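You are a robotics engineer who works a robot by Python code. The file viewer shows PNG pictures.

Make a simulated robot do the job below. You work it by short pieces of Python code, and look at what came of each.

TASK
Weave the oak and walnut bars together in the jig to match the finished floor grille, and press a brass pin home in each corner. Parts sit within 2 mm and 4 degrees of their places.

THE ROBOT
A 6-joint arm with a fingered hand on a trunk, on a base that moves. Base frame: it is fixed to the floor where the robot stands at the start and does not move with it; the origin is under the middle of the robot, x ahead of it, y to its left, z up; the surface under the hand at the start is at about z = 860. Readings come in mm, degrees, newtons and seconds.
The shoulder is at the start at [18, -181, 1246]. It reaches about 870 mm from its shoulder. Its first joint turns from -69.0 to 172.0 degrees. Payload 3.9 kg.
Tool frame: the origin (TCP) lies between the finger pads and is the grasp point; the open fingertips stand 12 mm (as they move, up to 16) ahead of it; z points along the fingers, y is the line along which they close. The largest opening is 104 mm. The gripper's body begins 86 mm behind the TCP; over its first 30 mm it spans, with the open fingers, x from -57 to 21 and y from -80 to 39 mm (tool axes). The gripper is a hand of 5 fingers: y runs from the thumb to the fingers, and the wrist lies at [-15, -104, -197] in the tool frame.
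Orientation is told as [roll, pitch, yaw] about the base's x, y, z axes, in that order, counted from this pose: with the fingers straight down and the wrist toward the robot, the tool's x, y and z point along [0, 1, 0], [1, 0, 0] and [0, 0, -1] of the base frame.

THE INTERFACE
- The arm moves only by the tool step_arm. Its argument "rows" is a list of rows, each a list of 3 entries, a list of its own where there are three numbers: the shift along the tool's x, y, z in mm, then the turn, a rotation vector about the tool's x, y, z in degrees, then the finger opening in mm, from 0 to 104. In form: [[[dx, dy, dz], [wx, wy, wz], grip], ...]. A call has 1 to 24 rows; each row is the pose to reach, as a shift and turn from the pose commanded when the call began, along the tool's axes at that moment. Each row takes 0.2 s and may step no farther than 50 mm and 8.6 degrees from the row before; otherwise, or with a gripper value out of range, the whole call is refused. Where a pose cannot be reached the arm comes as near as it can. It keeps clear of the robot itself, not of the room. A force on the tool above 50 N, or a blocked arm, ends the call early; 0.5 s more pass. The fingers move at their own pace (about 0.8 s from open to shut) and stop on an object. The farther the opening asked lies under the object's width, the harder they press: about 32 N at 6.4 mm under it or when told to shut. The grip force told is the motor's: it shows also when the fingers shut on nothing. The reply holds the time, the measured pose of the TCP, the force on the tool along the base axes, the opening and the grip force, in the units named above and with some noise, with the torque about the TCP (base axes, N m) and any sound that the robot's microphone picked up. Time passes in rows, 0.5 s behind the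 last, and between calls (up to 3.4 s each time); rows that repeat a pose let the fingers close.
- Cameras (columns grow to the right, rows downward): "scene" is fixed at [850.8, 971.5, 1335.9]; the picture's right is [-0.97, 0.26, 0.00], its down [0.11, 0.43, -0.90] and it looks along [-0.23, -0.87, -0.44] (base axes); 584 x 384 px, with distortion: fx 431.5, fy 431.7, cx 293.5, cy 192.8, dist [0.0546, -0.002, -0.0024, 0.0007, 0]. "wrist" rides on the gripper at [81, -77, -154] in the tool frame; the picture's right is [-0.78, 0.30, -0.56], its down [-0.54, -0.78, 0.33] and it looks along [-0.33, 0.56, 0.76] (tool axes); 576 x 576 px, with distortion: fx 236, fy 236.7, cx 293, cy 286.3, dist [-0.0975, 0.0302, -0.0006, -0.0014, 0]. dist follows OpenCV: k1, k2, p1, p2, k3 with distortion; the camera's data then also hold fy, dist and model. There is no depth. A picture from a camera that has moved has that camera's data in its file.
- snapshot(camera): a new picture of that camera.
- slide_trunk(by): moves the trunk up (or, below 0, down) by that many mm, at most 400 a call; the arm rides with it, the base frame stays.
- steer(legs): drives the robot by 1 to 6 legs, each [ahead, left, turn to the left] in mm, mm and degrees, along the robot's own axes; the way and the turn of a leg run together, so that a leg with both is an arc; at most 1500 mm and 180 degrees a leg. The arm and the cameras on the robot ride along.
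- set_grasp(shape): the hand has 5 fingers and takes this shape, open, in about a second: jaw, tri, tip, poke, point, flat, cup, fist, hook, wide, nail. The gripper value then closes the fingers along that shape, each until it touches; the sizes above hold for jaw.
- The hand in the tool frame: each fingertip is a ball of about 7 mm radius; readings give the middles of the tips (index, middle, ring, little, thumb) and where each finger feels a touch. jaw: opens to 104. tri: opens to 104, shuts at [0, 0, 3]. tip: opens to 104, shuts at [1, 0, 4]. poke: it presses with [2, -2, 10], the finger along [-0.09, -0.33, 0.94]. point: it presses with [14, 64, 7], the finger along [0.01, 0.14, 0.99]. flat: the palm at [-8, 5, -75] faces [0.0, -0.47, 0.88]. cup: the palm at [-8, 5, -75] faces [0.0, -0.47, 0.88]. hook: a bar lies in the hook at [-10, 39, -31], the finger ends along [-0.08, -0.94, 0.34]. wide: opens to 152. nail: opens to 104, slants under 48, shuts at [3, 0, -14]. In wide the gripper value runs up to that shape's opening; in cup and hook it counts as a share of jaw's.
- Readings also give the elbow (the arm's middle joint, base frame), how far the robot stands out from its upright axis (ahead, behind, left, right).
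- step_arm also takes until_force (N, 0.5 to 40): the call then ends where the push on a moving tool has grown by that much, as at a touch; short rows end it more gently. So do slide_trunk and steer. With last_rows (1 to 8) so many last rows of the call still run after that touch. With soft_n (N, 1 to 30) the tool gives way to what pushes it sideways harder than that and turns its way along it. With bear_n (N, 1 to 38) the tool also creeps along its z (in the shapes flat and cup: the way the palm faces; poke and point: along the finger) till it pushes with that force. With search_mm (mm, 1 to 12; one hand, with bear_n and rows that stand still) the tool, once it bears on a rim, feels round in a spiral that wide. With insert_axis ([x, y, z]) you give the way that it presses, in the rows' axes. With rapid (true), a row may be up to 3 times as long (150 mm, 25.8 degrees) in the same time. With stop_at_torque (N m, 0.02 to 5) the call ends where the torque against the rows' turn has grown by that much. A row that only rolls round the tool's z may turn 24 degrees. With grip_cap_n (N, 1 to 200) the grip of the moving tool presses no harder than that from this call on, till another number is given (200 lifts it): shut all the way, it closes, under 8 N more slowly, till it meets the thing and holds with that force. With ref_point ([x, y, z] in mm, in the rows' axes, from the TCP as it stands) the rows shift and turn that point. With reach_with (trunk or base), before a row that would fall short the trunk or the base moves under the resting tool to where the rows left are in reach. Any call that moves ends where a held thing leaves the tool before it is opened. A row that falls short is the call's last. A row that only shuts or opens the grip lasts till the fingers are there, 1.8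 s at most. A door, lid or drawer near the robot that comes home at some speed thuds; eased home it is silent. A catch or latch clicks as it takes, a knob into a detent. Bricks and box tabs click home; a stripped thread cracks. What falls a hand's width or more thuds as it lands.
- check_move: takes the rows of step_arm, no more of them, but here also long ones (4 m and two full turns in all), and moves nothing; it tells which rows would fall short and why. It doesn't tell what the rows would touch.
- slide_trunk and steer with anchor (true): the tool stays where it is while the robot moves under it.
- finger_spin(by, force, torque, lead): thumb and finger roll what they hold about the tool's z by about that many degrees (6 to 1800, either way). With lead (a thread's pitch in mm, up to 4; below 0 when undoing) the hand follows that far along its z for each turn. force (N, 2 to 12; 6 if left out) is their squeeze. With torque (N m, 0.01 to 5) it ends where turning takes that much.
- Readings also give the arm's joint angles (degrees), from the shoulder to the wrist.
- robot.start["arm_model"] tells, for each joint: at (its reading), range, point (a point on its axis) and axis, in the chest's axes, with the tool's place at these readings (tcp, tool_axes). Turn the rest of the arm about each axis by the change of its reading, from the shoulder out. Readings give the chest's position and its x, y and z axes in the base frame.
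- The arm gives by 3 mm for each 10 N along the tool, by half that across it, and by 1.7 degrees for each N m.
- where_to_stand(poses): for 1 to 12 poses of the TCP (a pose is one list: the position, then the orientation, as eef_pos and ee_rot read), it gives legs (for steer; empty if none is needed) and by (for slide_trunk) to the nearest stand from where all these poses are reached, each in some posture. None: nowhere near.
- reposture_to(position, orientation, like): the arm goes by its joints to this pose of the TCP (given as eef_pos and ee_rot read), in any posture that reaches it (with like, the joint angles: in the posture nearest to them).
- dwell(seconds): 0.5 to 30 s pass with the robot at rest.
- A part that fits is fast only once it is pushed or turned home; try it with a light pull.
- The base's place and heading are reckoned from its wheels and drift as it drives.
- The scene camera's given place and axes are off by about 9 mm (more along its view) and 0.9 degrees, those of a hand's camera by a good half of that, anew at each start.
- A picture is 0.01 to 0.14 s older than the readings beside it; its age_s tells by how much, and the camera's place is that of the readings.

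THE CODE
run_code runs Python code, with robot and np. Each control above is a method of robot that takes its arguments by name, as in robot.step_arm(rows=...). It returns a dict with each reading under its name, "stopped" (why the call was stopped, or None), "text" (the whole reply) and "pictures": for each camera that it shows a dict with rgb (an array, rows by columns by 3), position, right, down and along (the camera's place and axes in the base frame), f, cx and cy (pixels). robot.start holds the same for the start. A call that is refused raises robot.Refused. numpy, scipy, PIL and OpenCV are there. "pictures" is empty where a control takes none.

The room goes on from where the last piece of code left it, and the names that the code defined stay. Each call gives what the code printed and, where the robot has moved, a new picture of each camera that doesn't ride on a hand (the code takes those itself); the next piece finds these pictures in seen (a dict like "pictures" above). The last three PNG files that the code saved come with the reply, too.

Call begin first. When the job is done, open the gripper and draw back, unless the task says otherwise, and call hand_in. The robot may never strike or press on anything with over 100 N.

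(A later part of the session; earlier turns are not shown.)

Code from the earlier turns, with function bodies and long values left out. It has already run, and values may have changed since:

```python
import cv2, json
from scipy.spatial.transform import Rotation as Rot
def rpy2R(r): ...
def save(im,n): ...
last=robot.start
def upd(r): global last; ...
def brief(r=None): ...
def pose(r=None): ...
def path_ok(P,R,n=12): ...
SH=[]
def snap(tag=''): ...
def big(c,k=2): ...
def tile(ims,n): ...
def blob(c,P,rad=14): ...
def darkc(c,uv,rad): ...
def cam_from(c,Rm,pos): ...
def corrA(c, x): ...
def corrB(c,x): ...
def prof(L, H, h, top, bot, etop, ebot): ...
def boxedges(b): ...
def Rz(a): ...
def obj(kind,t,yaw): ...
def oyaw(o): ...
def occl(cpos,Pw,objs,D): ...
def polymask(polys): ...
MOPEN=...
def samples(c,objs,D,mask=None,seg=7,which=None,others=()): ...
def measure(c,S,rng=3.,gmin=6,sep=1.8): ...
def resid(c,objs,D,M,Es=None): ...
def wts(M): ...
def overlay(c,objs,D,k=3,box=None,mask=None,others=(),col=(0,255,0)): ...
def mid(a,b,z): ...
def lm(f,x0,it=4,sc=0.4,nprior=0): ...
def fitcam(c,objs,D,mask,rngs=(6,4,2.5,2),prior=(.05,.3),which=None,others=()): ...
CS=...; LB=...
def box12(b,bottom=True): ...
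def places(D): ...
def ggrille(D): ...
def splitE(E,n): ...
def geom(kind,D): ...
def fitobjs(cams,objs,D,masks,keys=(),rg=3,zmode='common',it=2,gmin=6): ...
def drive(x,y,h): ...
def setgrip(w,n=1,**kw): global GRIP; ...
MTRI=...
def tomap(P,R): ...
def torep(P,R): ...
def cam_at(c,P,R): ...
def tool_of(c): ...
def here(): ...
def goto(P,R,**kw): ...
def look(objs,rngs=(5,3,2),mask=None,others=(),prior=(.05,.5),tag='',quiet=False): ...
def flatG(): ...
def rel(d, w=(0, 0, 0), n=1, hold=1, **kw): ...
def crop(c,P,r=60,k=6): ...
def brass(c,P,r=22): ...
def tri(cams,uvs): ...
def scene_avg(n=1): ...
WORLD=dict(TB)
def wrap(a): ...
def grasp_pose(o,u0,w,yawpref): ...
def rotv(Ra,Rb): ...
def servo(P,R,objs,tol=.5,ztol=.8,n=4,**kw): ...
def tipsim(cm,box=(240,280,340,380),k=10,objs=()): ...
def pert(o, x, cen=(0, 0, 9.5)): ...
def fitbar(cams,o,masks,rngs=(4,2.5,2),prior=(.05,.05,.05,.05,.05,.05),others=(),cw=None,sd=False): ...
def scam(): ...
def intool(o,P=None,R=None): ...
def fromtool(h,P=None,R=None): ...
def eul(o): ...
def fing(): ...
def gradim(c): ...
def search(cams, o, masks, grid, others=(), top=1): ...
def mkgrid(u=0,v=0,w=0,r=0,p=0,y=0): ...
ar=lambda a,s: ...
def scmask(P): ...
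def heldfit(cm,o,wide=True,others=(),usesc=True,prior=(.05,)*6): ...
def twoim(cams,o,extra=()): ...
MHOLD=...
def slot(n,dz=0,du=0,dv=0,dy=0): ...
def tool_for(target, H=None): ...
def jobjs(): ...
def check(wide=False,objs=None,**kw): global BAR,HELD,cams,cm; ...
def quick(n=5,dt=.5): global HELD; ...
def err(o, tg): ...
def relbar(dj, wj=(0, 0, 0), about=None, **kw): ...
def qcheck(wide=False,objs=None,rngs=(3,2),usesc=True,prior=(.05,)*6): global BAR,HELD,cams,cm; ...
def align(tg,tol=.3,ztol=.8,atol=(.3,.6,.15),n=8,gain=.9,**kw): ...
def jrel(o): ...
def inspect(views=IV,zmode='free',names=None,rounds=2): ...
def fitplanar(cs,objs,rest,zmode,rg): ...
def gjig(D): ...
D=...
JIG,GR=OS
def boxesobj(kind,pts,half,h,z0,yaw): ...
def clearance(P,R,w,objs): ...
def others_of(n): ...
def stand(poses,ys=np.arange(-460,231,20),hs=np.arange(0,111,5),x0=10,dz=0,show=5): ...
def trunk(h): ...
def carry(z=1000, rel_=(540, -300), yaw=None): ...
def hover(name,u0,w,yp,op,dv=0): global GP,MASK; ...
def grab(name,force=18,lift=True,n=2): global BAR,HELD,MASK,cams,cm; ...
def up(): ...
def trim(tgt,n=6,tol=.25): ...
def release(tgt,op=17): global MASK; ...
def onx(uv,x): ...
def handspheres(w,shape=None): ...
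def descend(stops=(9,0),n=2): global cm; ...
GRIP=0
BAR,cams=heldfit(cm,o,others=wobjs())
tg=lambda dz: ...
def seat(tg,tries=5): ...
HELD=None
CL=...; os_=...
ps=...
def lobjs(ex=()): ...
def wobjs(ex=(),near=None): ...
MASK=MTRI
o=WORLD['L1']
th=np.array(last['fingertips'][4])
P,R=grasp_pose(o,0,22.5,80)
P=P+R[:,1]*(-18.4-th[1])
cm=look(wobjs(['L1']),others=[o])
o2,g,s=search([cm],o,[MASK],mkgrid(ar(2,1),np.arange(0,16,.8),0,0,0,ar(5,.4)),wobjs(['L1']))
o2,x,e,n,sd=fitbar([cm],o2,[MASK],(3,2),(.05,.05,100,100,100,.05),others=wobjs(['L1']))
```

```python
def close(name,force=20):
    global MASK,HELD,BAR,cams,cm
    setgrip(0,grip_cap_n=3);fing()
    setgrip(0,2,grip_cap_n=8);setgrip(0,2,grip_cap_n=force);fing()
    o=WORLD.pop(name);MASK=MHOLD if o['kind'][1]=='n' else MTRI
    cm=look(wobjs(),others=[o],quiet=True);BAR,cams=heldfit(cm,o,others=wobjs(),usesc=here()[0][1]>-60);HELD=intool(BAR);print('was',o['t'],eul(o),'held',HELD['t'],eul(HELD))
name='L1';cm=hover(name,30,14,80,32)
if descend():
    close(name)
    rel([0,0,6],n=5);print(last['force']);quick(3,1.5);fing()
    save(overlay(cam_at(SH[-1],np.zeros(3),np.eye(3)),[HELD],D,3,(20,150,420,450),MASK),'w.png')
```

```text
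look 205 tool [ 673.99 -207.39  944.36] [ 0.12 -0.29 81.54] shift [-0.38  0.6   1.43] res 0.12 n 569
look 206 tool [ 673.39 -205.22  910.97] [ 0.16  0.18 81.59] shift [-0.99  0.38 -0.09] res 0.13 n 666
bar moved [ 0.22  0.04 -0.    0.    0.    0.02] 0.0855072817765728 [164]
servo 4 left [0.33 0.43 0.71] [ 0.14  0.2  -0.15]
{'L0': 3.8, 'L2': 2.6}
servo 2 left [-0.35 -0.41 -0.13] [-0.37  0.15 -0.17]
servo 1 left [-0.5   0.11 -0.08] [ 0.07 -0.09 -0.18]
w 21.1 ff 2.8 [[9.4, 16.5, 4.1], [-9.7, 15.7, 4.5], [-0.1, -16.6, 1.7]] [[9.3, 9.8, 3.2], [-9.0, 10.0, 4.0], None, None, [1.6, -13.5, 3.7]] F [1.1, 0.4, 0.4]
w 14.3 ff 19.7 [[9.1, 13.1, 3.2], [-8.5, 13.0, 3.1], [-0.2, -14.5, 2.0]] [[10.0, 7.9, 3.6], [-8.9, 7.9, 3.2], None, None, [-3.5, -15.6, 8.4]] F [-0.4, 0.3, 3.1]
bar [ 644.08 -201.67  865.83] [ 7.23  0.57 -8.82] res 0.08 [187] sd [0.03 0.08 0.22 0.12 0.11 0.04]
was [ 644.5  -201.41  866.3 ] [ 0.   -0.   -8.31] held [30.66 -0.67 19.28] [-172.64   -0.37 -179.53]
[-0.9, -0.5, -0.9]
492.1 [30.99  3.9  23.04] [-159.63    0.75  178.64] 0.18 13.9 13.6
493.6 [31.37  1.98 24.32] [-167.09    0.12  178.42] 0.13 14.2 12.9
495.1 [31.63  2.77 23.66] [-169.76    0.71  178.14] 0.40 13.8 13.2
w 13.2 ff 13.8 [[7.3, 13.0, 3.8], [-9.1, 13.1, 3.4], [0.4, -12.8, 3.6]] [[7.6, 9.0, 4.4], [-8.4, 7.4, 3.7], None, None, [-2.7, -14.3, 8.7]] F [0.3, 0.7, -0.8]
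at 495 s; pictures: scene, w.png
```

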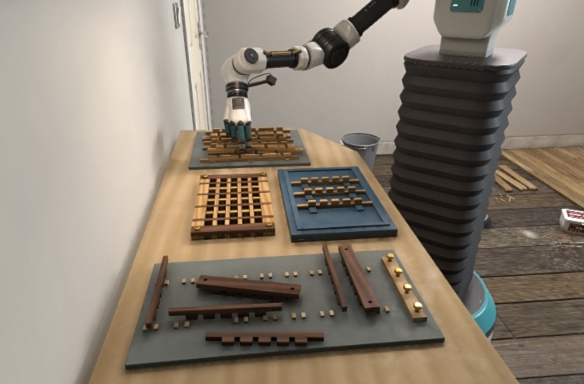

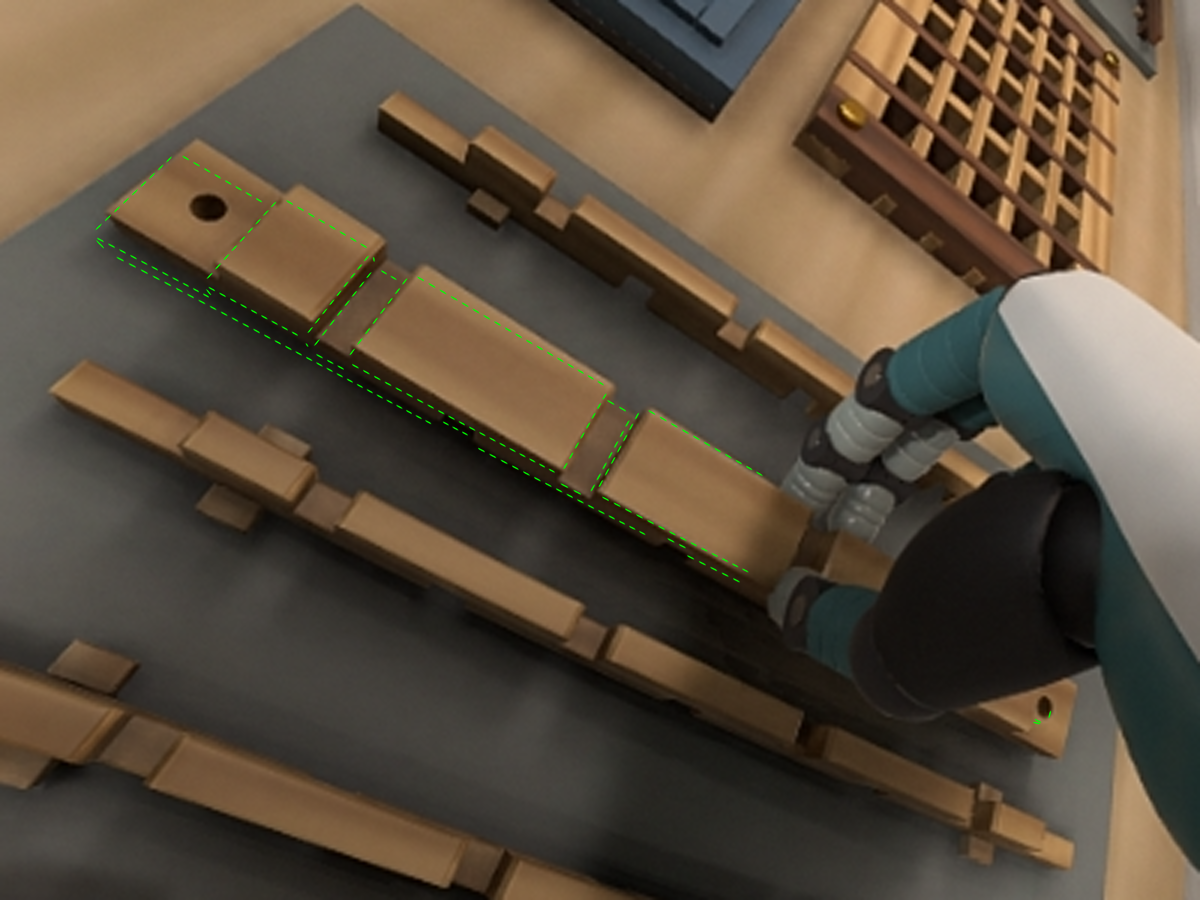

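```python
cm=look(wobjs(),others=[fromtool(HELD)]);o=fromtool(HELD)
o,g,s=search([cm],o,[MASK],mkgrid(0,ar(6,1),ar(6,1.5),ar(15,3),ar(3,1),ar(2,.5)));o,x,e,n,sd=fitbar([cm],o,[MASK]);print(o['t'],eul(o),e,n);HELD=intool(o)
r=rel([0,0,-7],n=7,until_force=2);fing()
setgrip(0,2,grip_cap_n=4);setgrip(34,2);fing()
rel([0,0,20],n=4)
cm=look(wobjs(),others=[o]);o=obj('Lw',(644.5,-201.4,866.3),-8.3)
o,g,s=search([cm],o,[MASK],mkgrid(ar(2,1),ar(8,.8),0,0,0,ar(3,.4)),wobjs())
o,x,e,n,sd=fitbar([cm],o,[MASK],(3,2),(.05,.05,100,100,100,.05),others=wobjs());WORLD['L1']=o;HELD=None;print(g,o['t'],oyaw(o),e,n)
save(overlay(cm,wobjs(),D,3,(20,150,420,500),MASK),'w.png')
```

```text
look 221 tool [ 675.41 -205.46  889.61] [ 0.21  0.12 81.76] shift [0.93 0.95 1.3 ] res 0.14 n 559
Traceback (most recent call last):
  File "code69", line 3, in <module>
    o,g,s=search([cm],o,[MASK],mkgrid(0,ar(6,1),ar(6,1.5),ar(15,3),ar(3,1),ar(2,.5)));o,x,e,n,sd=fitbar([cm],o,[MASK]);print(o['t'],eul(o),e,n);HELD=intool(o)
          ~~~~~~^^^^^^^^^^^^^^^^^^^^^^^^^^^^^^^^^^^^^^^^^^^^^^^^^^^^^^^^^^^^^^^^^^^^^
  File "code35", line 19, in search
    a=cv2.remap(gx,uv[...,0],uv[...,1],cv2.INTER_LINEAR);b=cv2.remap(gy,uv[...,0],uv[...,1],cv2.INTER_LINEAR)
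cv2.error: OpenCV(4.12.0) /io/opencv/modules/imgproc/src/imgwarp.cpp:1713: error: (-215:Assertion failed) dst.cols < SHRT_MAX && dst.rows < SHRT_MAX && src.cols < SHRT_MAX && src.rows < SHRT_MAX in function 'remap'
at 496 s; pictures: scene
```

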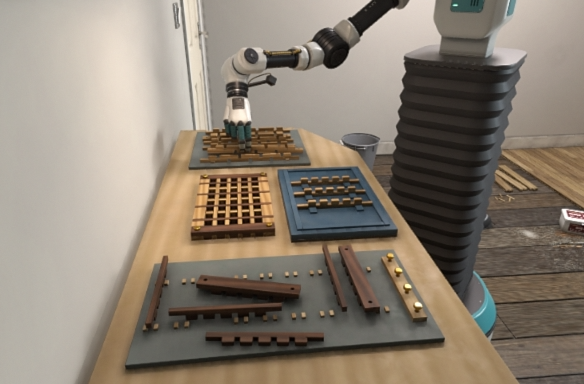

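```python
o=fromtool(HELD)
o,g,s=search([cm],o,[MASK],mkgrid(0,ar(6,1.2),ar(6,2),ar(15,5),ar(3,1),ar(2,.67)));o,x,e,n,sd=fitbar([cm],o,[MASK]);print(o['t'],eul(o),e,n);HELD=intool(o)
r=rel([0,0,-6],n=7,until_force=2);fing()
setgrip(0,2,grip_cap_n=4);setgrip(34,2);fing()
rel([0,0,20],n=4)
cm=look(wobjs(),others=[o]);o=obj('Lw',(644.5,-201.4,866.3),-8.3)
o,g,s=search([cm],o,[MASK],mkgrid(ar(2,1),ar(8,.8),0,0,0,ar(3,.4)),wobjs())
o,x,e,n,sd=fitbar([cm],o,[MASK],(3,2),(.05,.05,100,100,100,.05),others=wobjs());WORLD['L1']=o;HELD=None;print(g,o['t'],oyaw(o),e,n)
save(overlay(cm,wobjs(),D,3,(20,150,420,500),MASK),'w.png')
```

```text
[ 645.07 -201.48  869.67] [ 6.47 -0.61 -9.21] 0.07999972958601745 [172]
STOP stopped in row 8: the force on the tool changed by as much as was asked; the commanded pos
w 13.3 ff 16.0 [[8.1, 13.1, 3.1], [-8.5, 13.2, 3.8], [0.0, -12.6, 2.0]] [[7.8, 8.9, 4.4], [-9.4, 8.9, 4.0], None, None, [-2.2, -14.8, 8.3]] F [-0.2, -0.5, 0.8]
w 36.1 ff 0.0 [[8.3, 24.5, 4.3], [-9.0, 23.9, 4.6], [-0.7, -28.3, 2.6]] [None, None, None, None, [0.3, -27.9, 4.9]] F [-0.8, -0.6, 2.3]
look 222 tool [ 674.12 -206.44  905.32] [ 0.18  0.15 81.77] shift [-0.32 -0.28  0.31] res 0.14 n 547
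[-1.  -8.   0.   0.   0.   2.6] [ 642.61 -207.54  866.3 ] -5.208069044380829 0.14843279845708363 [85]
at 502 s; pictures: scene, w.png
```

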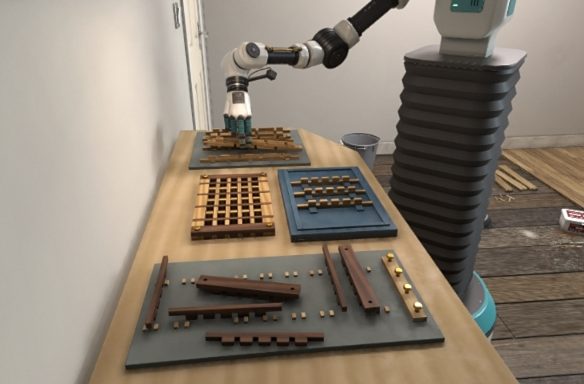

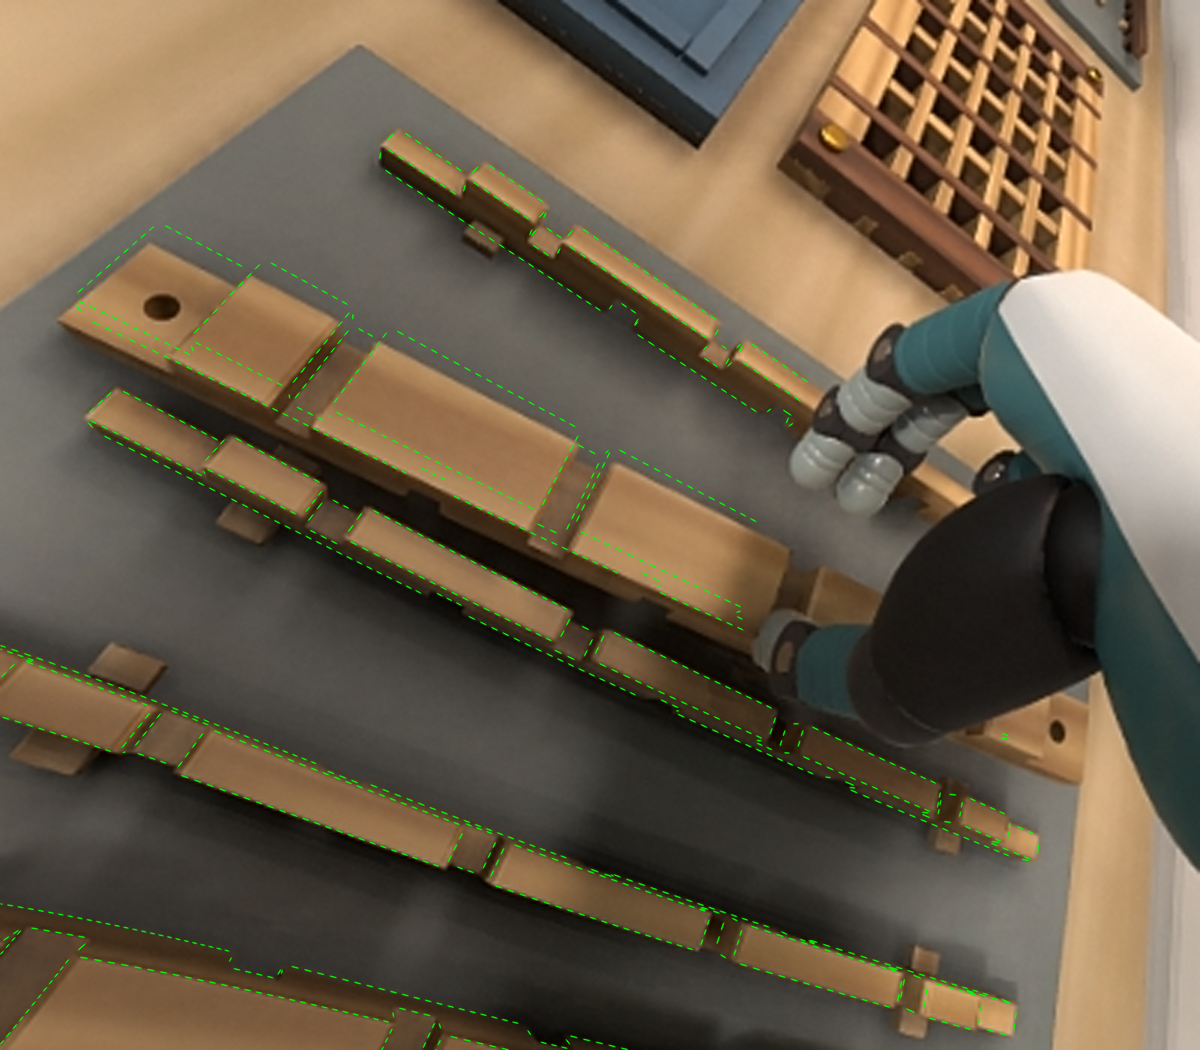

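```python
WORLD.pop('L1');fing();print(last['moment'])
best=None
for pit in (-3,-6,-9):
    o=dict(obj('Lw',(644,-212,880),-8.3));o['R']=o['R']@Rot.from_euler('y',pit,degrees=True).as_matrix()
    o,g,s=search([cm],o,[MASK],mkgrid(ar(4,2),ar(6,1.5),ar(8,2),ar(10,5),0,ar(4,.8)),wobjs())
    o,x,e,n,sd=fitbar([cm],o,[MASK],(4,3,2),others=wobjs());print(o['t'],eul(o),e,n)
    if best is None or e/n[0]<best[0]: best=(e/n[0],o)
o=best[1];HELD=intool(o);print(HELD['t'],eul(HELD))
s1=scam()
save(np.vstack([overlay(cm,[o],D,3,(20,200,420,450)),cv2.resize(s1['rgb'][95:175,185:315],(1200,738),interpolation=cv2.INTER_CUBIC)]),'w.png')
save(tipsim(cm,(245,325,335,405),12),'o1.png')
```

```text
w 32.3 ff 0.0 [[8.3, 24.5, 4.3], [-9.0, 23.9, 4.6], [-0.5, -25.3, 4.7]] [None, None, None, None, [1.4, -24.7, 3.7]] F [0.7, -0.1, -0.1]
[-0.01, 0.02, 0.03]
[ 643.95 -217.44  881.65] [ 0.21 -5.93 -6.87] 0.0910561761933775 [189]
[ 643.96 -217.44  881.68] [ 0.21 -5.93 -6.87] 0.09135734092622746 [190]
[ 643.95 -217.44  881.65] [ 0.2  -5.93 -6.87] 0.08761941599632558 [189]
[ 28.21 -15.15  23.8 ] [-179.66    6.11  178.65]
at 502 s; pictures: w.png, o1.png
```

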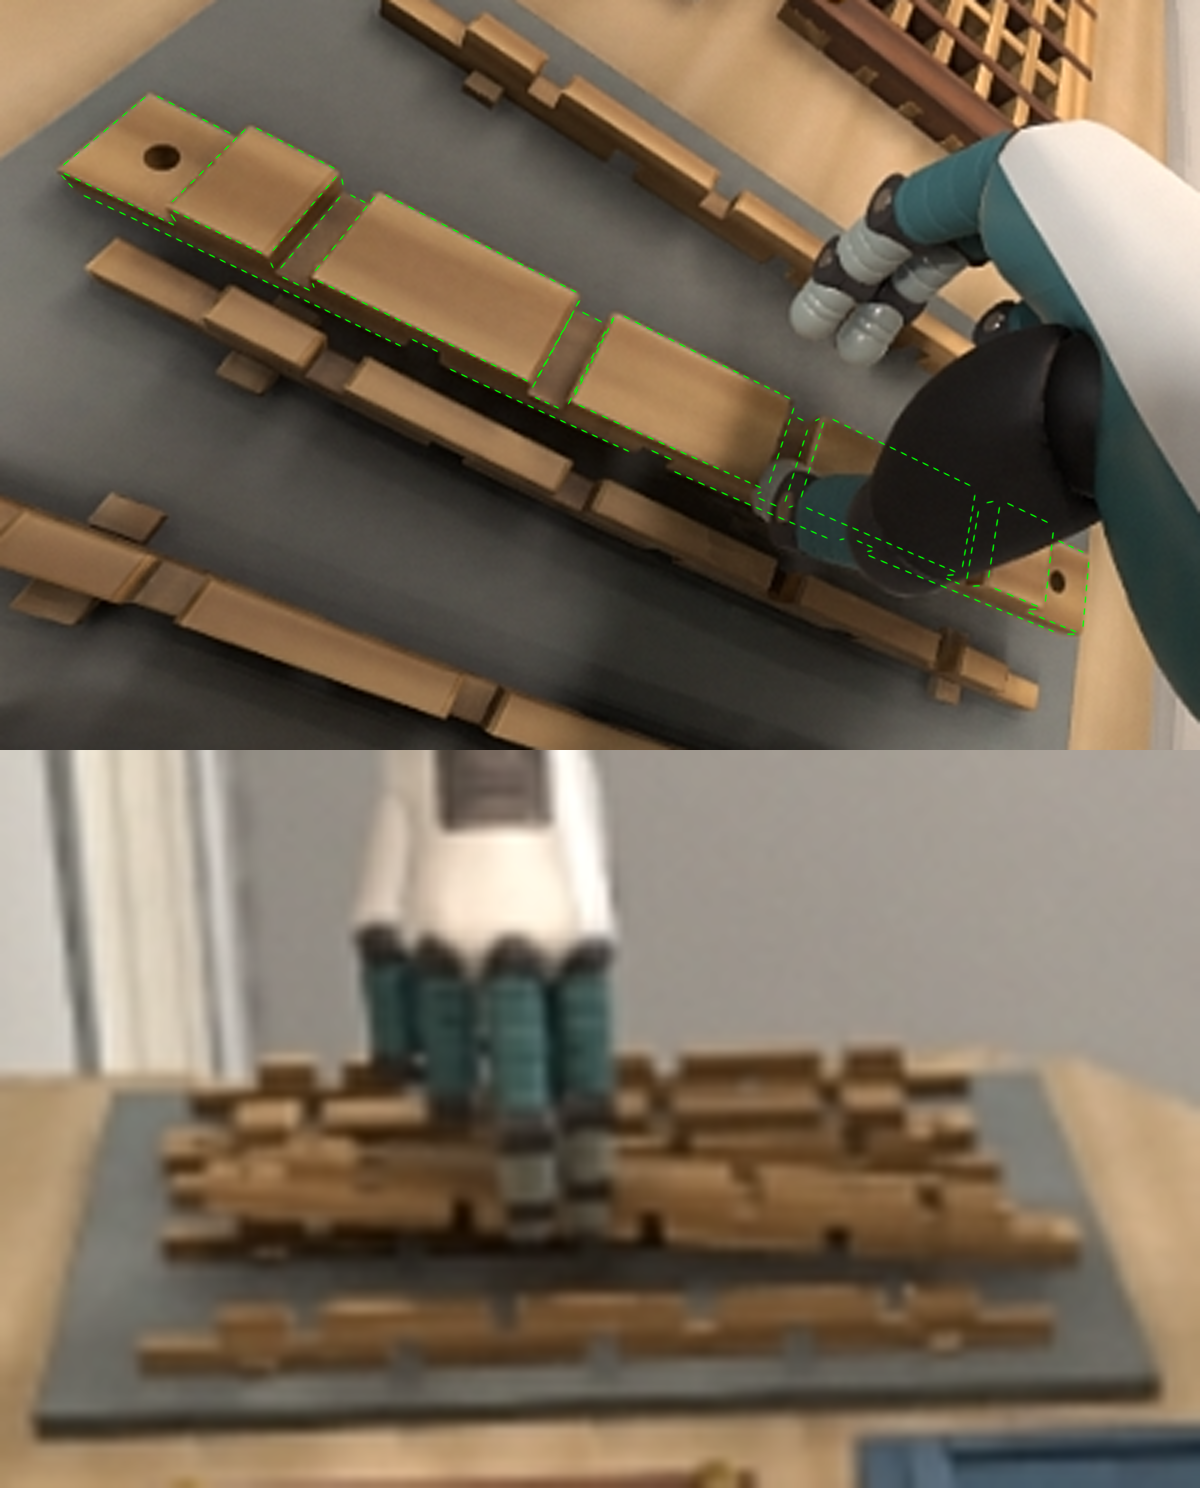

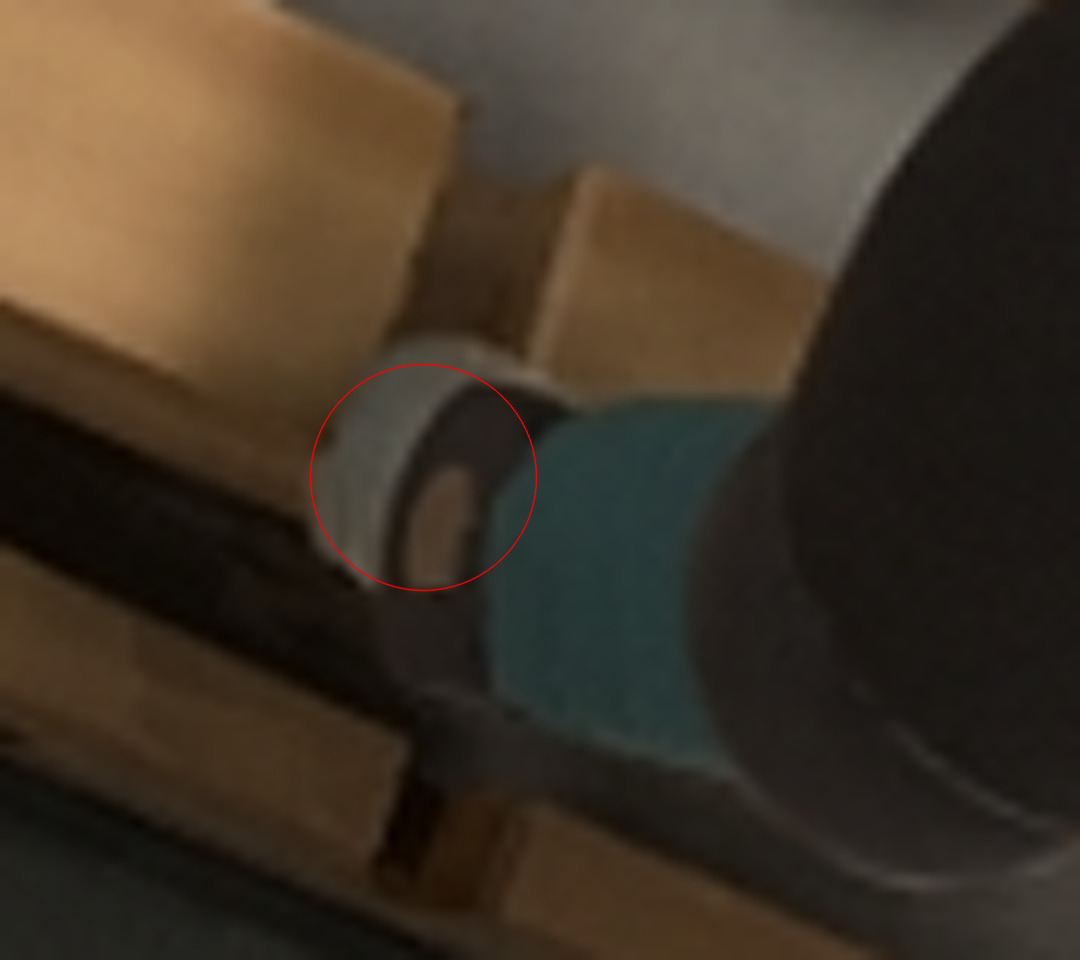

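```python
def stuck():
    global HELD,cm,BAR
    cm=look(wobjs(),others=[fromtool(HELD)],quiet=True);o=fromtool(HELD)
    o,g,s=search([cm],o,[MASK],mkgrid(ar(2,2),ar(6,1.2),ar(6,1.5),ar(8,4),ar(4,1),ar(3,.75))[::2],wobjs())
    o,x,e,n,sd=fitbar([cm],o,[MASK],(4,3,2),others=wobjs());BAR=o;HELD=intool(o)
    P,R=here();T=P+R@np.array(last['fingertips'][4]);print('bar',o['t'],eul(o),'%.2f'%e,n,'thumb in bar',(T-o['t'])@o['R'],'touch',last.get('touch'),last.get('mean force'))
R=here()[1]
rel(R[:,1]*8+[0,0,-7],n=6);stuck()
rel(R[:,1]*6+[0,0,-7],n=6);stuck()
upd(robot.dwell(seconds=20));stuck()
```

```text
Traceback (most recent call last):
  File "code72", line 9, in <module>
    rel(R[:,1]*8+[0,0,-7],n=6);stuck()
                               ~~~~~^^
  File "code72", line 5, in stuck
    o,g,s=search([cm],o,[MASK],mkgrid(ar(2,2),ar(6,1.2),ar(6,1.5),ar(8,4),ar(4,1),ar(3,.75))[::2],wobjs())
          ~~~~~~^^^^^^^^^^^^^^^^^^^^^^^^^^^^^^^^^^^^^^^^^^^^^^^^^^^^^^^^^^^^^^^^^^^^^^^^^^^^^^^^^^^^^^^^^^
  File "code35", line 19, in search
    a=cv2.remap(gx,uv[...,0],uv[...,1],cv2.INTER_LINEAR);b=cv2.remap(gy,uv[...,0],uv[...,1],cv2.INTER_LINEAR)
cv2.error: OpenCV(4.12.0) /io/opencv/modules/imgproc/src/imgwarp.cpp:1713: error: (-215:Assertion failed) dst.cols < SHRT_MAX && dst.rows < SHRT_MAX && src.cols < SHRT_MAX && src.rows < SHRT_MAX in function 'remap'
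at 504 s; pictures: scene
```

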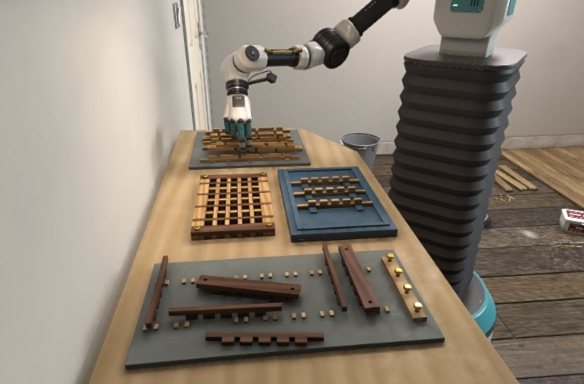

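```python
_search=search
def search(cams,o,masks,grid,others=(),top=1):
    res=[_search(cams,o,masks,grid[i:i+15000],others) for i in range(0,len(grid),15000)]
    return max(res,key=lambda r:r[2])
stuck()
R=here()[1]
rel(R[:,1]*6+[0,0,-7],n=6);stuck()
upd(robot.dwell(seconds=20));stuck()
```

```text
bar [ 643.85 -209.25  875.99] [ 0.53 -3.85 -4.24] 0.07 [200] thumb in bar [ 29.87 -10.76  17.18] touch [None, None, None, None, [0.7, -24.9, 3.0]] [-0.01, 0.4, -0.39]
bar [ 644.11 -205.63  869.68] [-0.02 -1.31 -3.37] 0.09 [215] thumb in bar [ 29.93 -10.29  17.33] touch [None, None, None, None, [1.2, -26.2, 3.4]] [0.33, -0.05, 0.05]
bar [ 643.57 -205.59  867.53] [-1.12 -0.53 -3.64] 0.10 [213] thumb in bar [ 30.61 -11.05  19.84] touch [None, None, None, None, [0.9, -26.0, 3.2]] [-0.19, 0.2, -0.5]
at 527 s; pictures: scene
```

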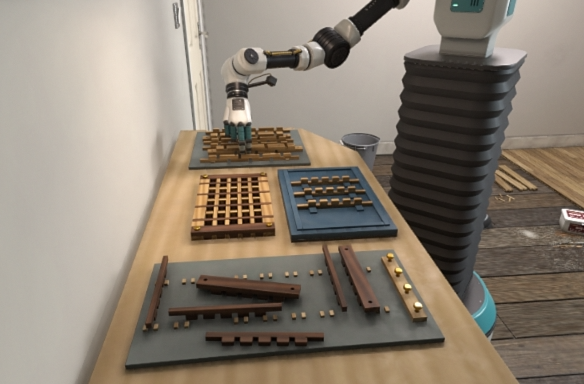

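```python
for k in range(4):
    rel([0,0,2.5],n=2);upd(robot.dwell(seconds=15));stuck()
    if not last.get('touch'): break
save(overlay(cm,wobjs()+[BAR],D,3,(20,150,420,500),MASK),'w.png')
```

```text
bar [ 645.32 -203.49  870.08] [-0.53 -1.56 -3.36] 0.11 [209] thumb in bar [ 29.99 -11.78  20.17] touch [None, None, None, None, [0.8, -25.9, 2.5]] [0.11, -0.15, -0.56]
bar [ 645.1  -204.12  873.24] [-0.72 -2.65 -3.51] 0.07 [197] thumb in bar [ 30.78 -10.41  18.46] touch [None, None, None, None, [0.5, -25.5, 3.5]] [-0.12, -0.02, -0.63]
bar [ 644.51 -204.06  876.32] [-0.22 -3.98 -3.23] 0.07 [194] thumb in bar [ 29.59 -10.38  16.58] touch [None, None, None, None, [0.8, -26.2, 3.2]] [0.2, -0.41, -0.16]
bar [ 645.46 -205.15  877.76] [-1.22 -4.38 -3.31] 0.09 [201] thumb in bar [29.4  -9.84 17.08] touch [None, None, None, None, [0.1, -26.4, 3.0]] [0.13, -0.12, -0.71]
at 593 s; pictures: scene, w.png
```

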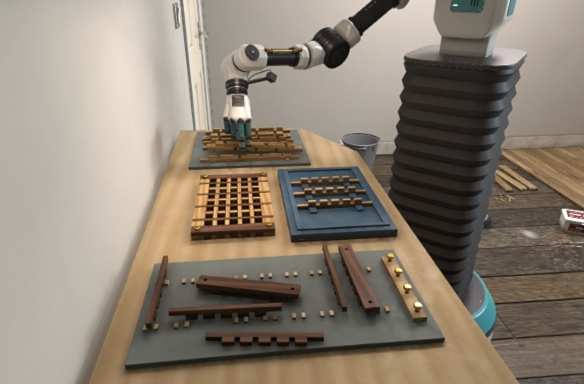

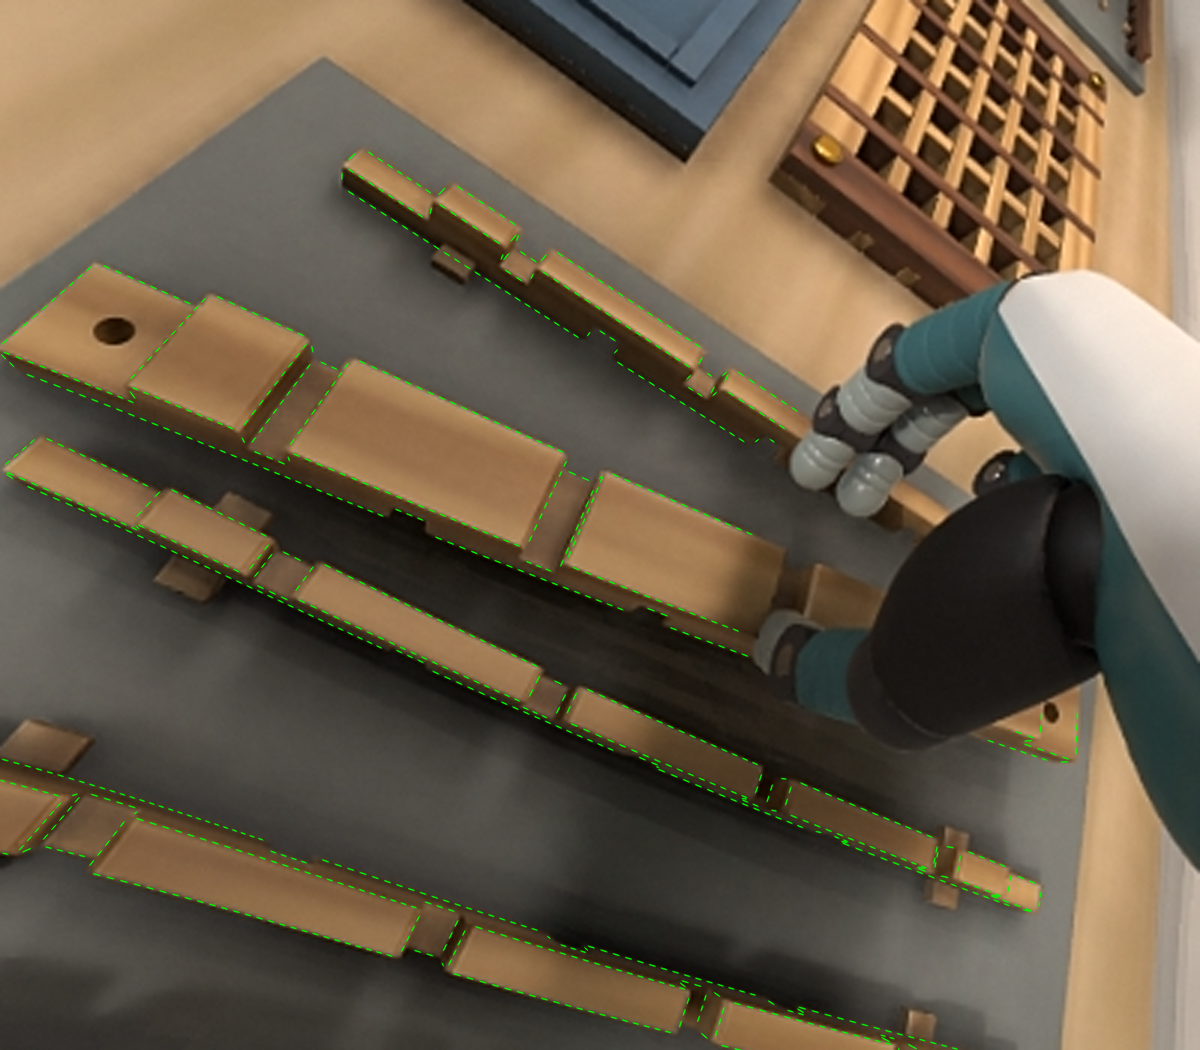

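```python
def about(pt,wtool,dmap=(0,0,0),n=5,hold=1,**kw):
    # turn about the tool point pt (tool axes), and shift that point by dmap
    R=here()[1];dt=R.T@np.array(dmap,float);wt=np.array(wtool,float)
    rows=[[list(dt*k/n),list(wt*k/n),GRIP] for k in range(1,n+1)];rows+=[rows[-1]]*hold
    r=upd(robot.step_arm(rows=rows,ref_point=[float(v) for v in pt],**kw))
    if r['stopped']: print('STOP',r['stopped'][:90])
    return r
P,R=here();print(path_ok(*torep(P+[0,-10,-10],R@Rot.from_euler('x',-28,degrees=True).as_matrix())))
R=here()[1]
rel(R[:,1]*4+[0,0,-10],n=6);stuck()
rel([0,0,-6],n=8,until_force=2.5);stuck()
about([0,-25.5,3.3],[-10,0,0],n=6);stuck()
save(overlay(cm,wobjs()+[BAR],D,3,(20,150,420,500),MASK),'w.png')
```

```text
(np.float64(0.005380767698249202), np.float64(23.611833034432042), np.float64(1141.0086883115935), array([ 41.9 ,  38.61,  25.61,  96.36, -71.07, -96.45]))
bar [ 643.2  -201.75  867.66] [-2.45 -0.61 -2.33] 0.07 [217] thumb in bar [29.82 -9.72 17.65] touch [None, [-8.5, 33.4, 5.1], None, None, [1.4, -26.2, 3.4]] [0.46, -0.93, 0.99]
STOP stopped in row 6: the force on the tool changed by as much as was asked; the commanded pos
bar [ 642.71 -201.59  868.17] [-0.5  -1.15 -2.56] 0.08 [211] thumb in bar [30.22 -9.87 17.82] touch [None, [-9.1, 36.1, 5.0], None, None, [1.2, -26.6, 2.8]] [-0.08, -1.26, 1.96]
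bar [ 643.99 -198.7   868.37] [ 7.14 -0.29 -1.42] 0.11 [217] thumb in bar [ 30.44 -10.99  20.38] touch [None, None, None, None, [0.4, -25.9, 3.0]] [-0.17, 0.18, -0.71]
at 599 s; pictures: scene, w.png
```

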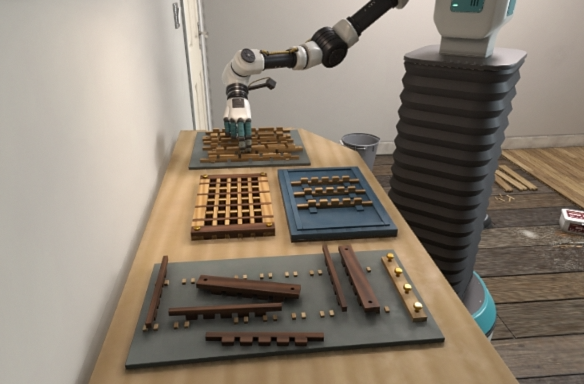

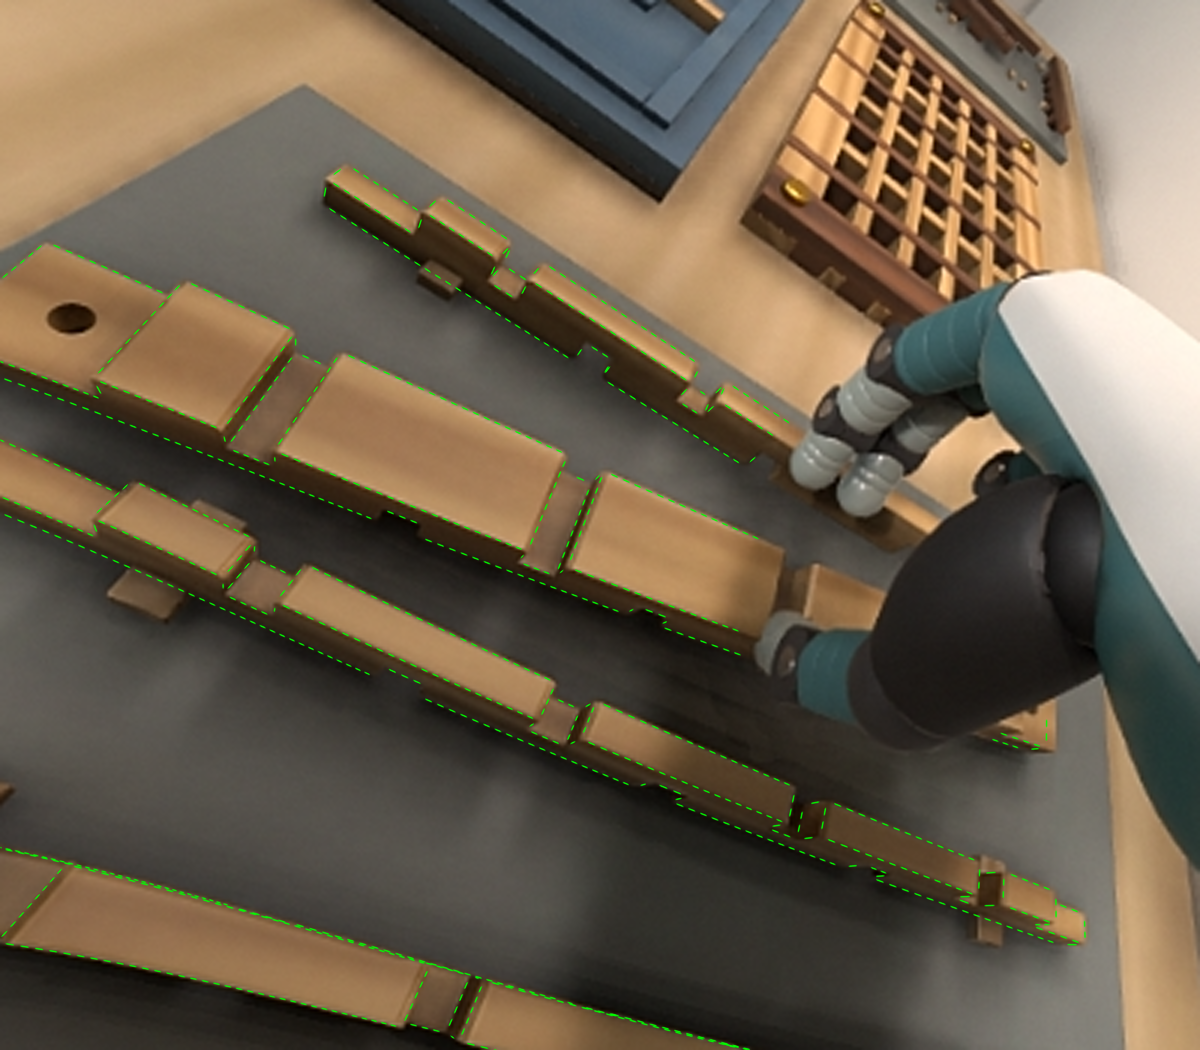

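```python
P,R=here()
for a in (-15,15): print(path_ok(*torep(P,R@Rot.from_euler('y',a,degrees=True).as_matrix())))
rel([0,0,1.5])
def rock(amp=14,cyc=2,axis=1):
    seq=[.5,1,.5,0,-.5,-1,-.5,0]*cyc;rows=[]
    for s in seq:
        w=[0,0,0];w[axis]=s*amp;rows.append([[0,0,0],w,GRIP])
    r=upd(robot.step_arm(rows=rows+[rows[-1]],ref_point=[0,-25.5,3.3]));print(r['stopped'],r.get('touch'),r['text'].count('sound'))
for k in range(3):
    rock(16);stuck()
    if not last.get('touch'): break
```

```text
(np.float64(5.015511579240438e-13), np.float64(45.90138656131036), np.float64(1100.517969657989), array([ 20.36,  35.3 ,  71.83,  63.86, -56.17, -62.17]))
(np.float64(41.347850470405646), np.float64(7.436814541595297), np.float64(1145.454601826414), array([ 60.22,  31.91,   9.44,  65.51, -80.32, -82.54]))
None [None, None, None, None, [0.7, -25.2, 4.5]] 0
bar [ 644.58 -199.06  870.08] [ 7.63 -0.71 -1.07] 0.10 [188] thumb in bar [ 29.97 -10.73  19.73] touch [None, None, None, None, [-1.0, -26.3, 4.1]] [0.12, 0.36, -0.56]
None [None, None, None, None, [-0.4, -26.5, 3.7]] 0
bar [ 644.69 -199.52  870.65] [ 7.44 -0.93 -1.23] 0.07 [189] thumb in bar [ 30.   -10.43  18.92] touch [None, None, None, None, [0.0, -26.4, 3.6]] [0.06, -0.19, -0.51]
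None [None, None, None, None, [0.0, -25.4, 4.2]] 0
bar [ 643.8  -198.95  870.68] [ 7.8  -0.98 -0.92] 0.11 [189] thumb in bar [ 29.99 -10.76  19.87] touch [None, None, None, None, [1.0, -26.5, 4.1]] [0.46, 0.05, -0.25]
at 603 s; pictures: scene
```

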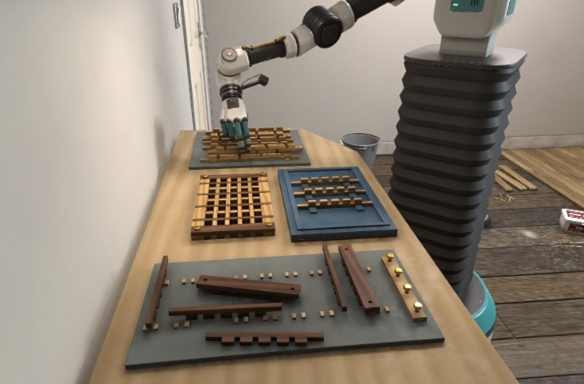

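```python
print(last['text'][:600])
P,R=here();Rv=rpy2R([0,0,81.7])@Rot.from_euler('x',-10,degrees=True).as_matrix()
w=np.degrees(Rot.from_matrix(R.T@Rv).as_rotvec());print(w)
about([0,-25.5,3.3],w+[0,-12,0],n=6);stuck()
P,R=here()
for a in (-14,14): print(path_ok(*torep(P,R@Rot.from_euler('y',a,degrees=True).as_matrix())))
```

```text
time_s: 603.4
eef_pos: [676.5, -189.4, 898.7]
ee_rot: [7.5, -10.3, 81.6]
force: [0.7, 0.1, -1.7]
mean force: [0.46, 0.05, -0.25]
moment: [0.0, -0.04, 0.0]
grip_width: 34.3
finger_force: 0.0
shape: tri
fingertips: [[8.3, 24.5, 4.3], [-9.2, 23.9, 4.9], [-24.8, -6.8, -55.4], [-36.7, -7.6, -61.4], [0.5, -25.1, 2.3]]
touch: [-, -, -, -, [1.0, -26.5, 4.1]]
joint angles: [53.1, 33.0, 0.0, 21.2, 68.2, -74.4, -80.3]
elbow: [404.3, -333.0, 1202.5]
trunk travel left (down, up): [-446.0, 11.0]
robot x, y, heading: [-26.5, -231.3, 42.1]
stands out: [606.0, 304.0, 287.0, 615.0]
chest position: [-41.2, -256.
[ 0.36 -7.46 -0.21]
bar [ 650.93 -200.02  864.6 ] [  2.94 -16.8   -8.21] 0.38 [149] thumb in bar [ 29.   -10.54  18.52] touch [None, None, None, None, [-1.1, -24.4, 8.7]] [-0.4, -0.14, 1.5]
(np.float64(5.265976299510534e-13), np.float64(57.032571678198856), np.float64(1081.487902455482), array([ 12.43,  34.1 ,  81.55,  53.68, -46.2 , -58.78]))
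(np.float64(5.620654539130001e-13), np.float64(42.90497111737767), np.float64(1107.1229840530823), array([ 37.35,  34.71,  47.33,  70.56, -72.1 , -69.11]))
at 606 s; pictures: scene
```

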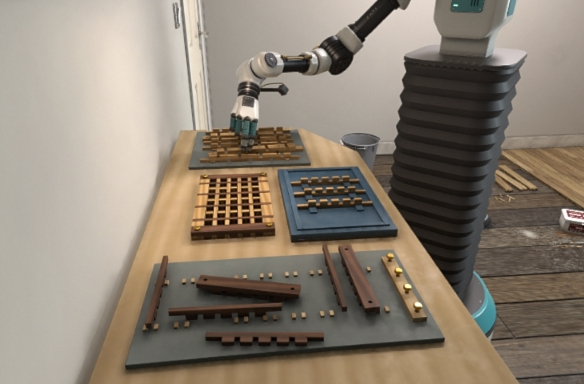

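```python
LAST=dict(obj('Lw',(644,-199.5,868.5),-1.2));LAST['R']=LAST['R']@Rot.from_euler('x',4,degrees=True).as_matrix()
def stuck2():
    global HELD,LAST
    HELD=intool(LAST);stuck();LAST=BAR
stuck2()
for k in range(3):
    rock(14);stuck2()
    if not last.get('touch'): break
    rel([0,0,1.5])
save(overlay(cm,wobjs()+[BAR],D,3,(20,150,420,500),MASK),'w.png')
```

```text
bar [ 642.53 -201.41  866.07] [ 0.52 -0.51 -1.68] 0.09 [204] thumb in bar [ 29.77 -12.02  23.79] touch [None, None, None, None, [-0.6, -25.1, 7.2]] [-0.3, -0.44, 1.8]
None [None, None, None, None, [-0.8, -26.2, 9.9]] 0
bar [ 642.29 -201.47  866.04] [ 0.5  -0.49 -1.62] 0.13 [193] thumb in bar [ 28.78 -11.11  24.4 ] touch [None, None, None, None, [1.7, -25.0, 7.7]] [0.11, -0.45, 2.0]
None None 0
bar [ 643.1  -199.11  866.12] [ 0.58 -0.61 -0.93] 0.12 [192] thumb in bar [ 29.68 -13.44  25.39] touch None [0.14, 0.22, 0.34]
at 616 s; pictures: scene, w.png
```

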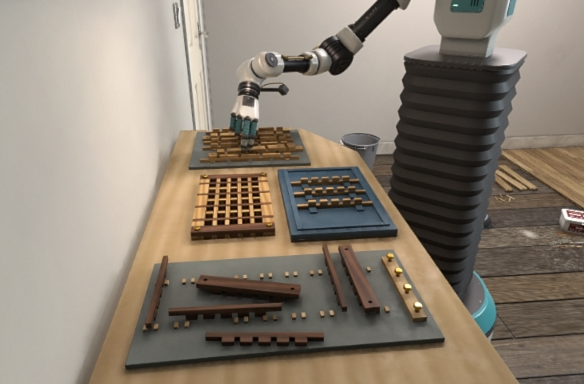

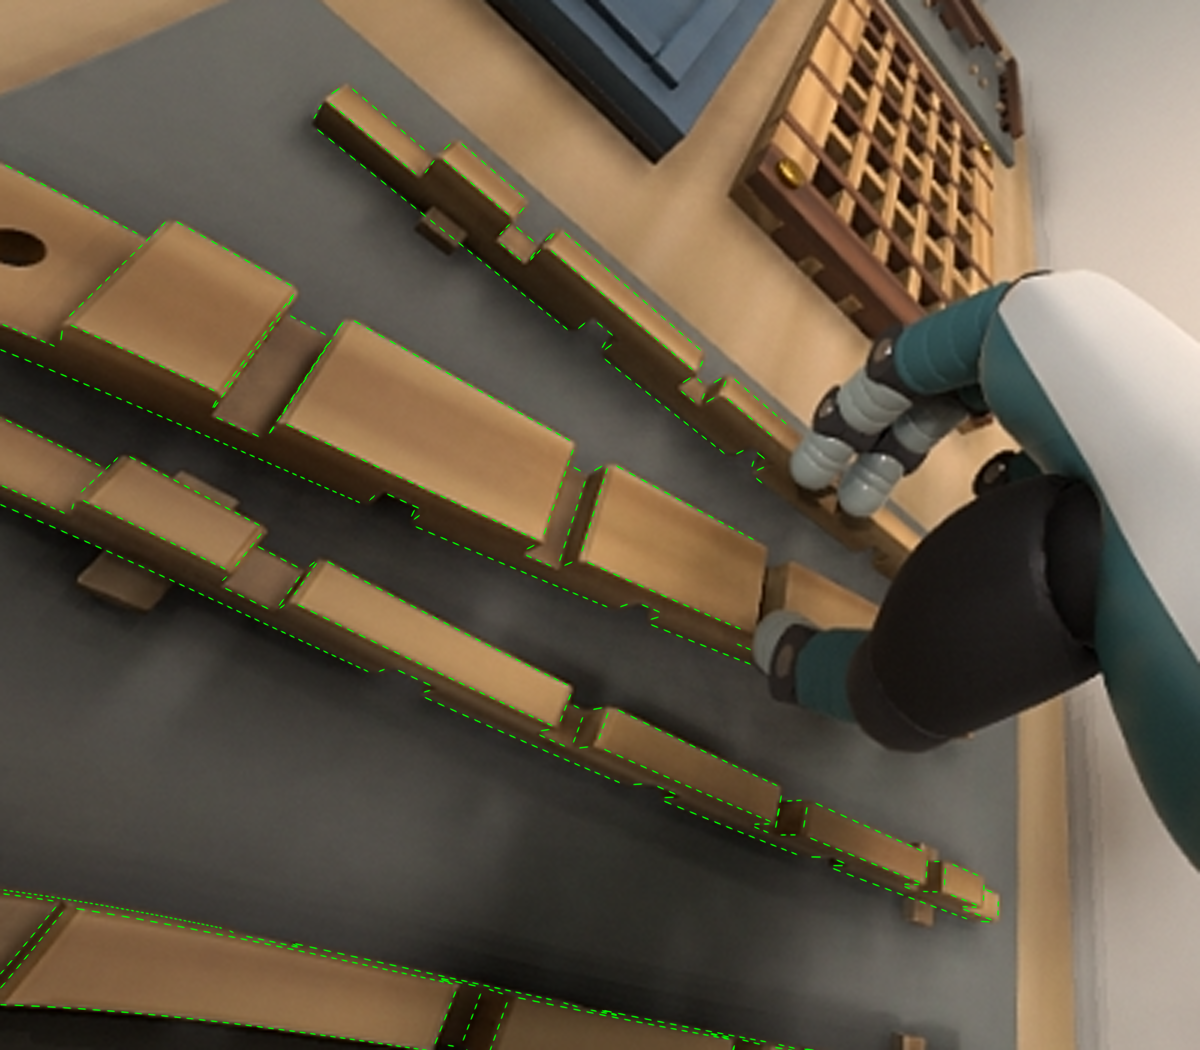

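```python
WORLD['L1']=obj('Lw',(*BAR['t'][:2],866.3),oyaw(BAR));HELD=None
rel([0,0,6],n=3);print(last.get('touch'));rel([0,0,30],n=3);flatG()
name='L1';cm=hover(name,0,14.5,80,32)
if descend():
    close(name,16)
    rel([0,0,6],n=5);print(last['force']);HELD0=HELD
    for k in range(3): upd(robot.dwell(seconds=1.5));qcheck(True,objs=wobjs(),usesc=False);print(HELD['t'],eul(HELD))
    fing()
    save(overlay(cm,[BAR],D,3,(20,150,420,450),MASK),'w.png')
```

```text
None
look 241 tool [ 643.1  -197.37  943.91] [ 0.15  0.13 89.09] shift [-0.67 -0.03  0.09] res 0.17 n 506
look 242 tool [ 641.81 -200.42  911.24] [ 0.07  0.21 89.08] shift [-1.16 -0.08  0.74] res 0.19 n 566
bar moved [-0.7  -0.09 -0.    0.   -0.    0.17] 0.10661806242746968 [143]
servo 3 left [ 0.22 -0.17 -0.31] [ 0.06  0.06 -0.06]
{'L0': 2.3, 'L2': 4.6}
servo 2 left [1.14 0.03 0.21] [ 0.05  0.06 -0.06]
servo 2 left [ 0.44  0.02 -0.19] [ 0.06  0.08 -0.05]
w 21.8 ff 3.4 [[7.4, 18.8, 3.6], [-8.5, 18.6, 3.6], [0.0, -16.6, 1.8]] [[8.0, 12.9, 4.2], [-10.0, 12.8, 4.2], None, None, [-0.2, -10.9, 2.8]] F [0.5, 0.8, -0.5]
w 19.5 ff 16.2 [[8.4, 17.9, 4.2], [-8.8, 18.0, 3.5], [-0.5, -16.6, 2.8]] [[8.3, 13.3, 3.6], [-9.0, 13.6, 3.5], None, None, [-0.2, -10.7, 3.1]] F [0.5, 0.0, -0.2]
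bar [ 642.27 -195.82  862.27] [-0.6   2.12 -0.2 ] res 0.14 [151] sd [0.03 0.12 0.24 0.16 0.14 0.07]
was [ 642.4  -199.19  866.3 ] [ 0.   -0.   -0.76] held [-0.14  3.42 22.28] [179.44  -2.24 179.5 ]
[0.1, 0.5, -0.7]
[-0.25  2.58 21.39] [179.47  -1.42 179.5 ]
[-0.23  2.64 21.53] [179.46  -1.47 179.48]
[ 0.01  2.8  22.35] [ 179.82   -1.97 -178.83]
w 19.0 ff 16.1 [[8.1, 17.5, 4.0], [-9.1, 17.0, 4.7], [0.9, -16.5, 3.4]] [[9.4, 13.4, 4.2], [-8.4, 12.6, 2.9], None, None, [0.4, -11.7, 4.2]] F [0.5, 0.1, -0.5]
at 644 s; pictures: scene, w.png
```

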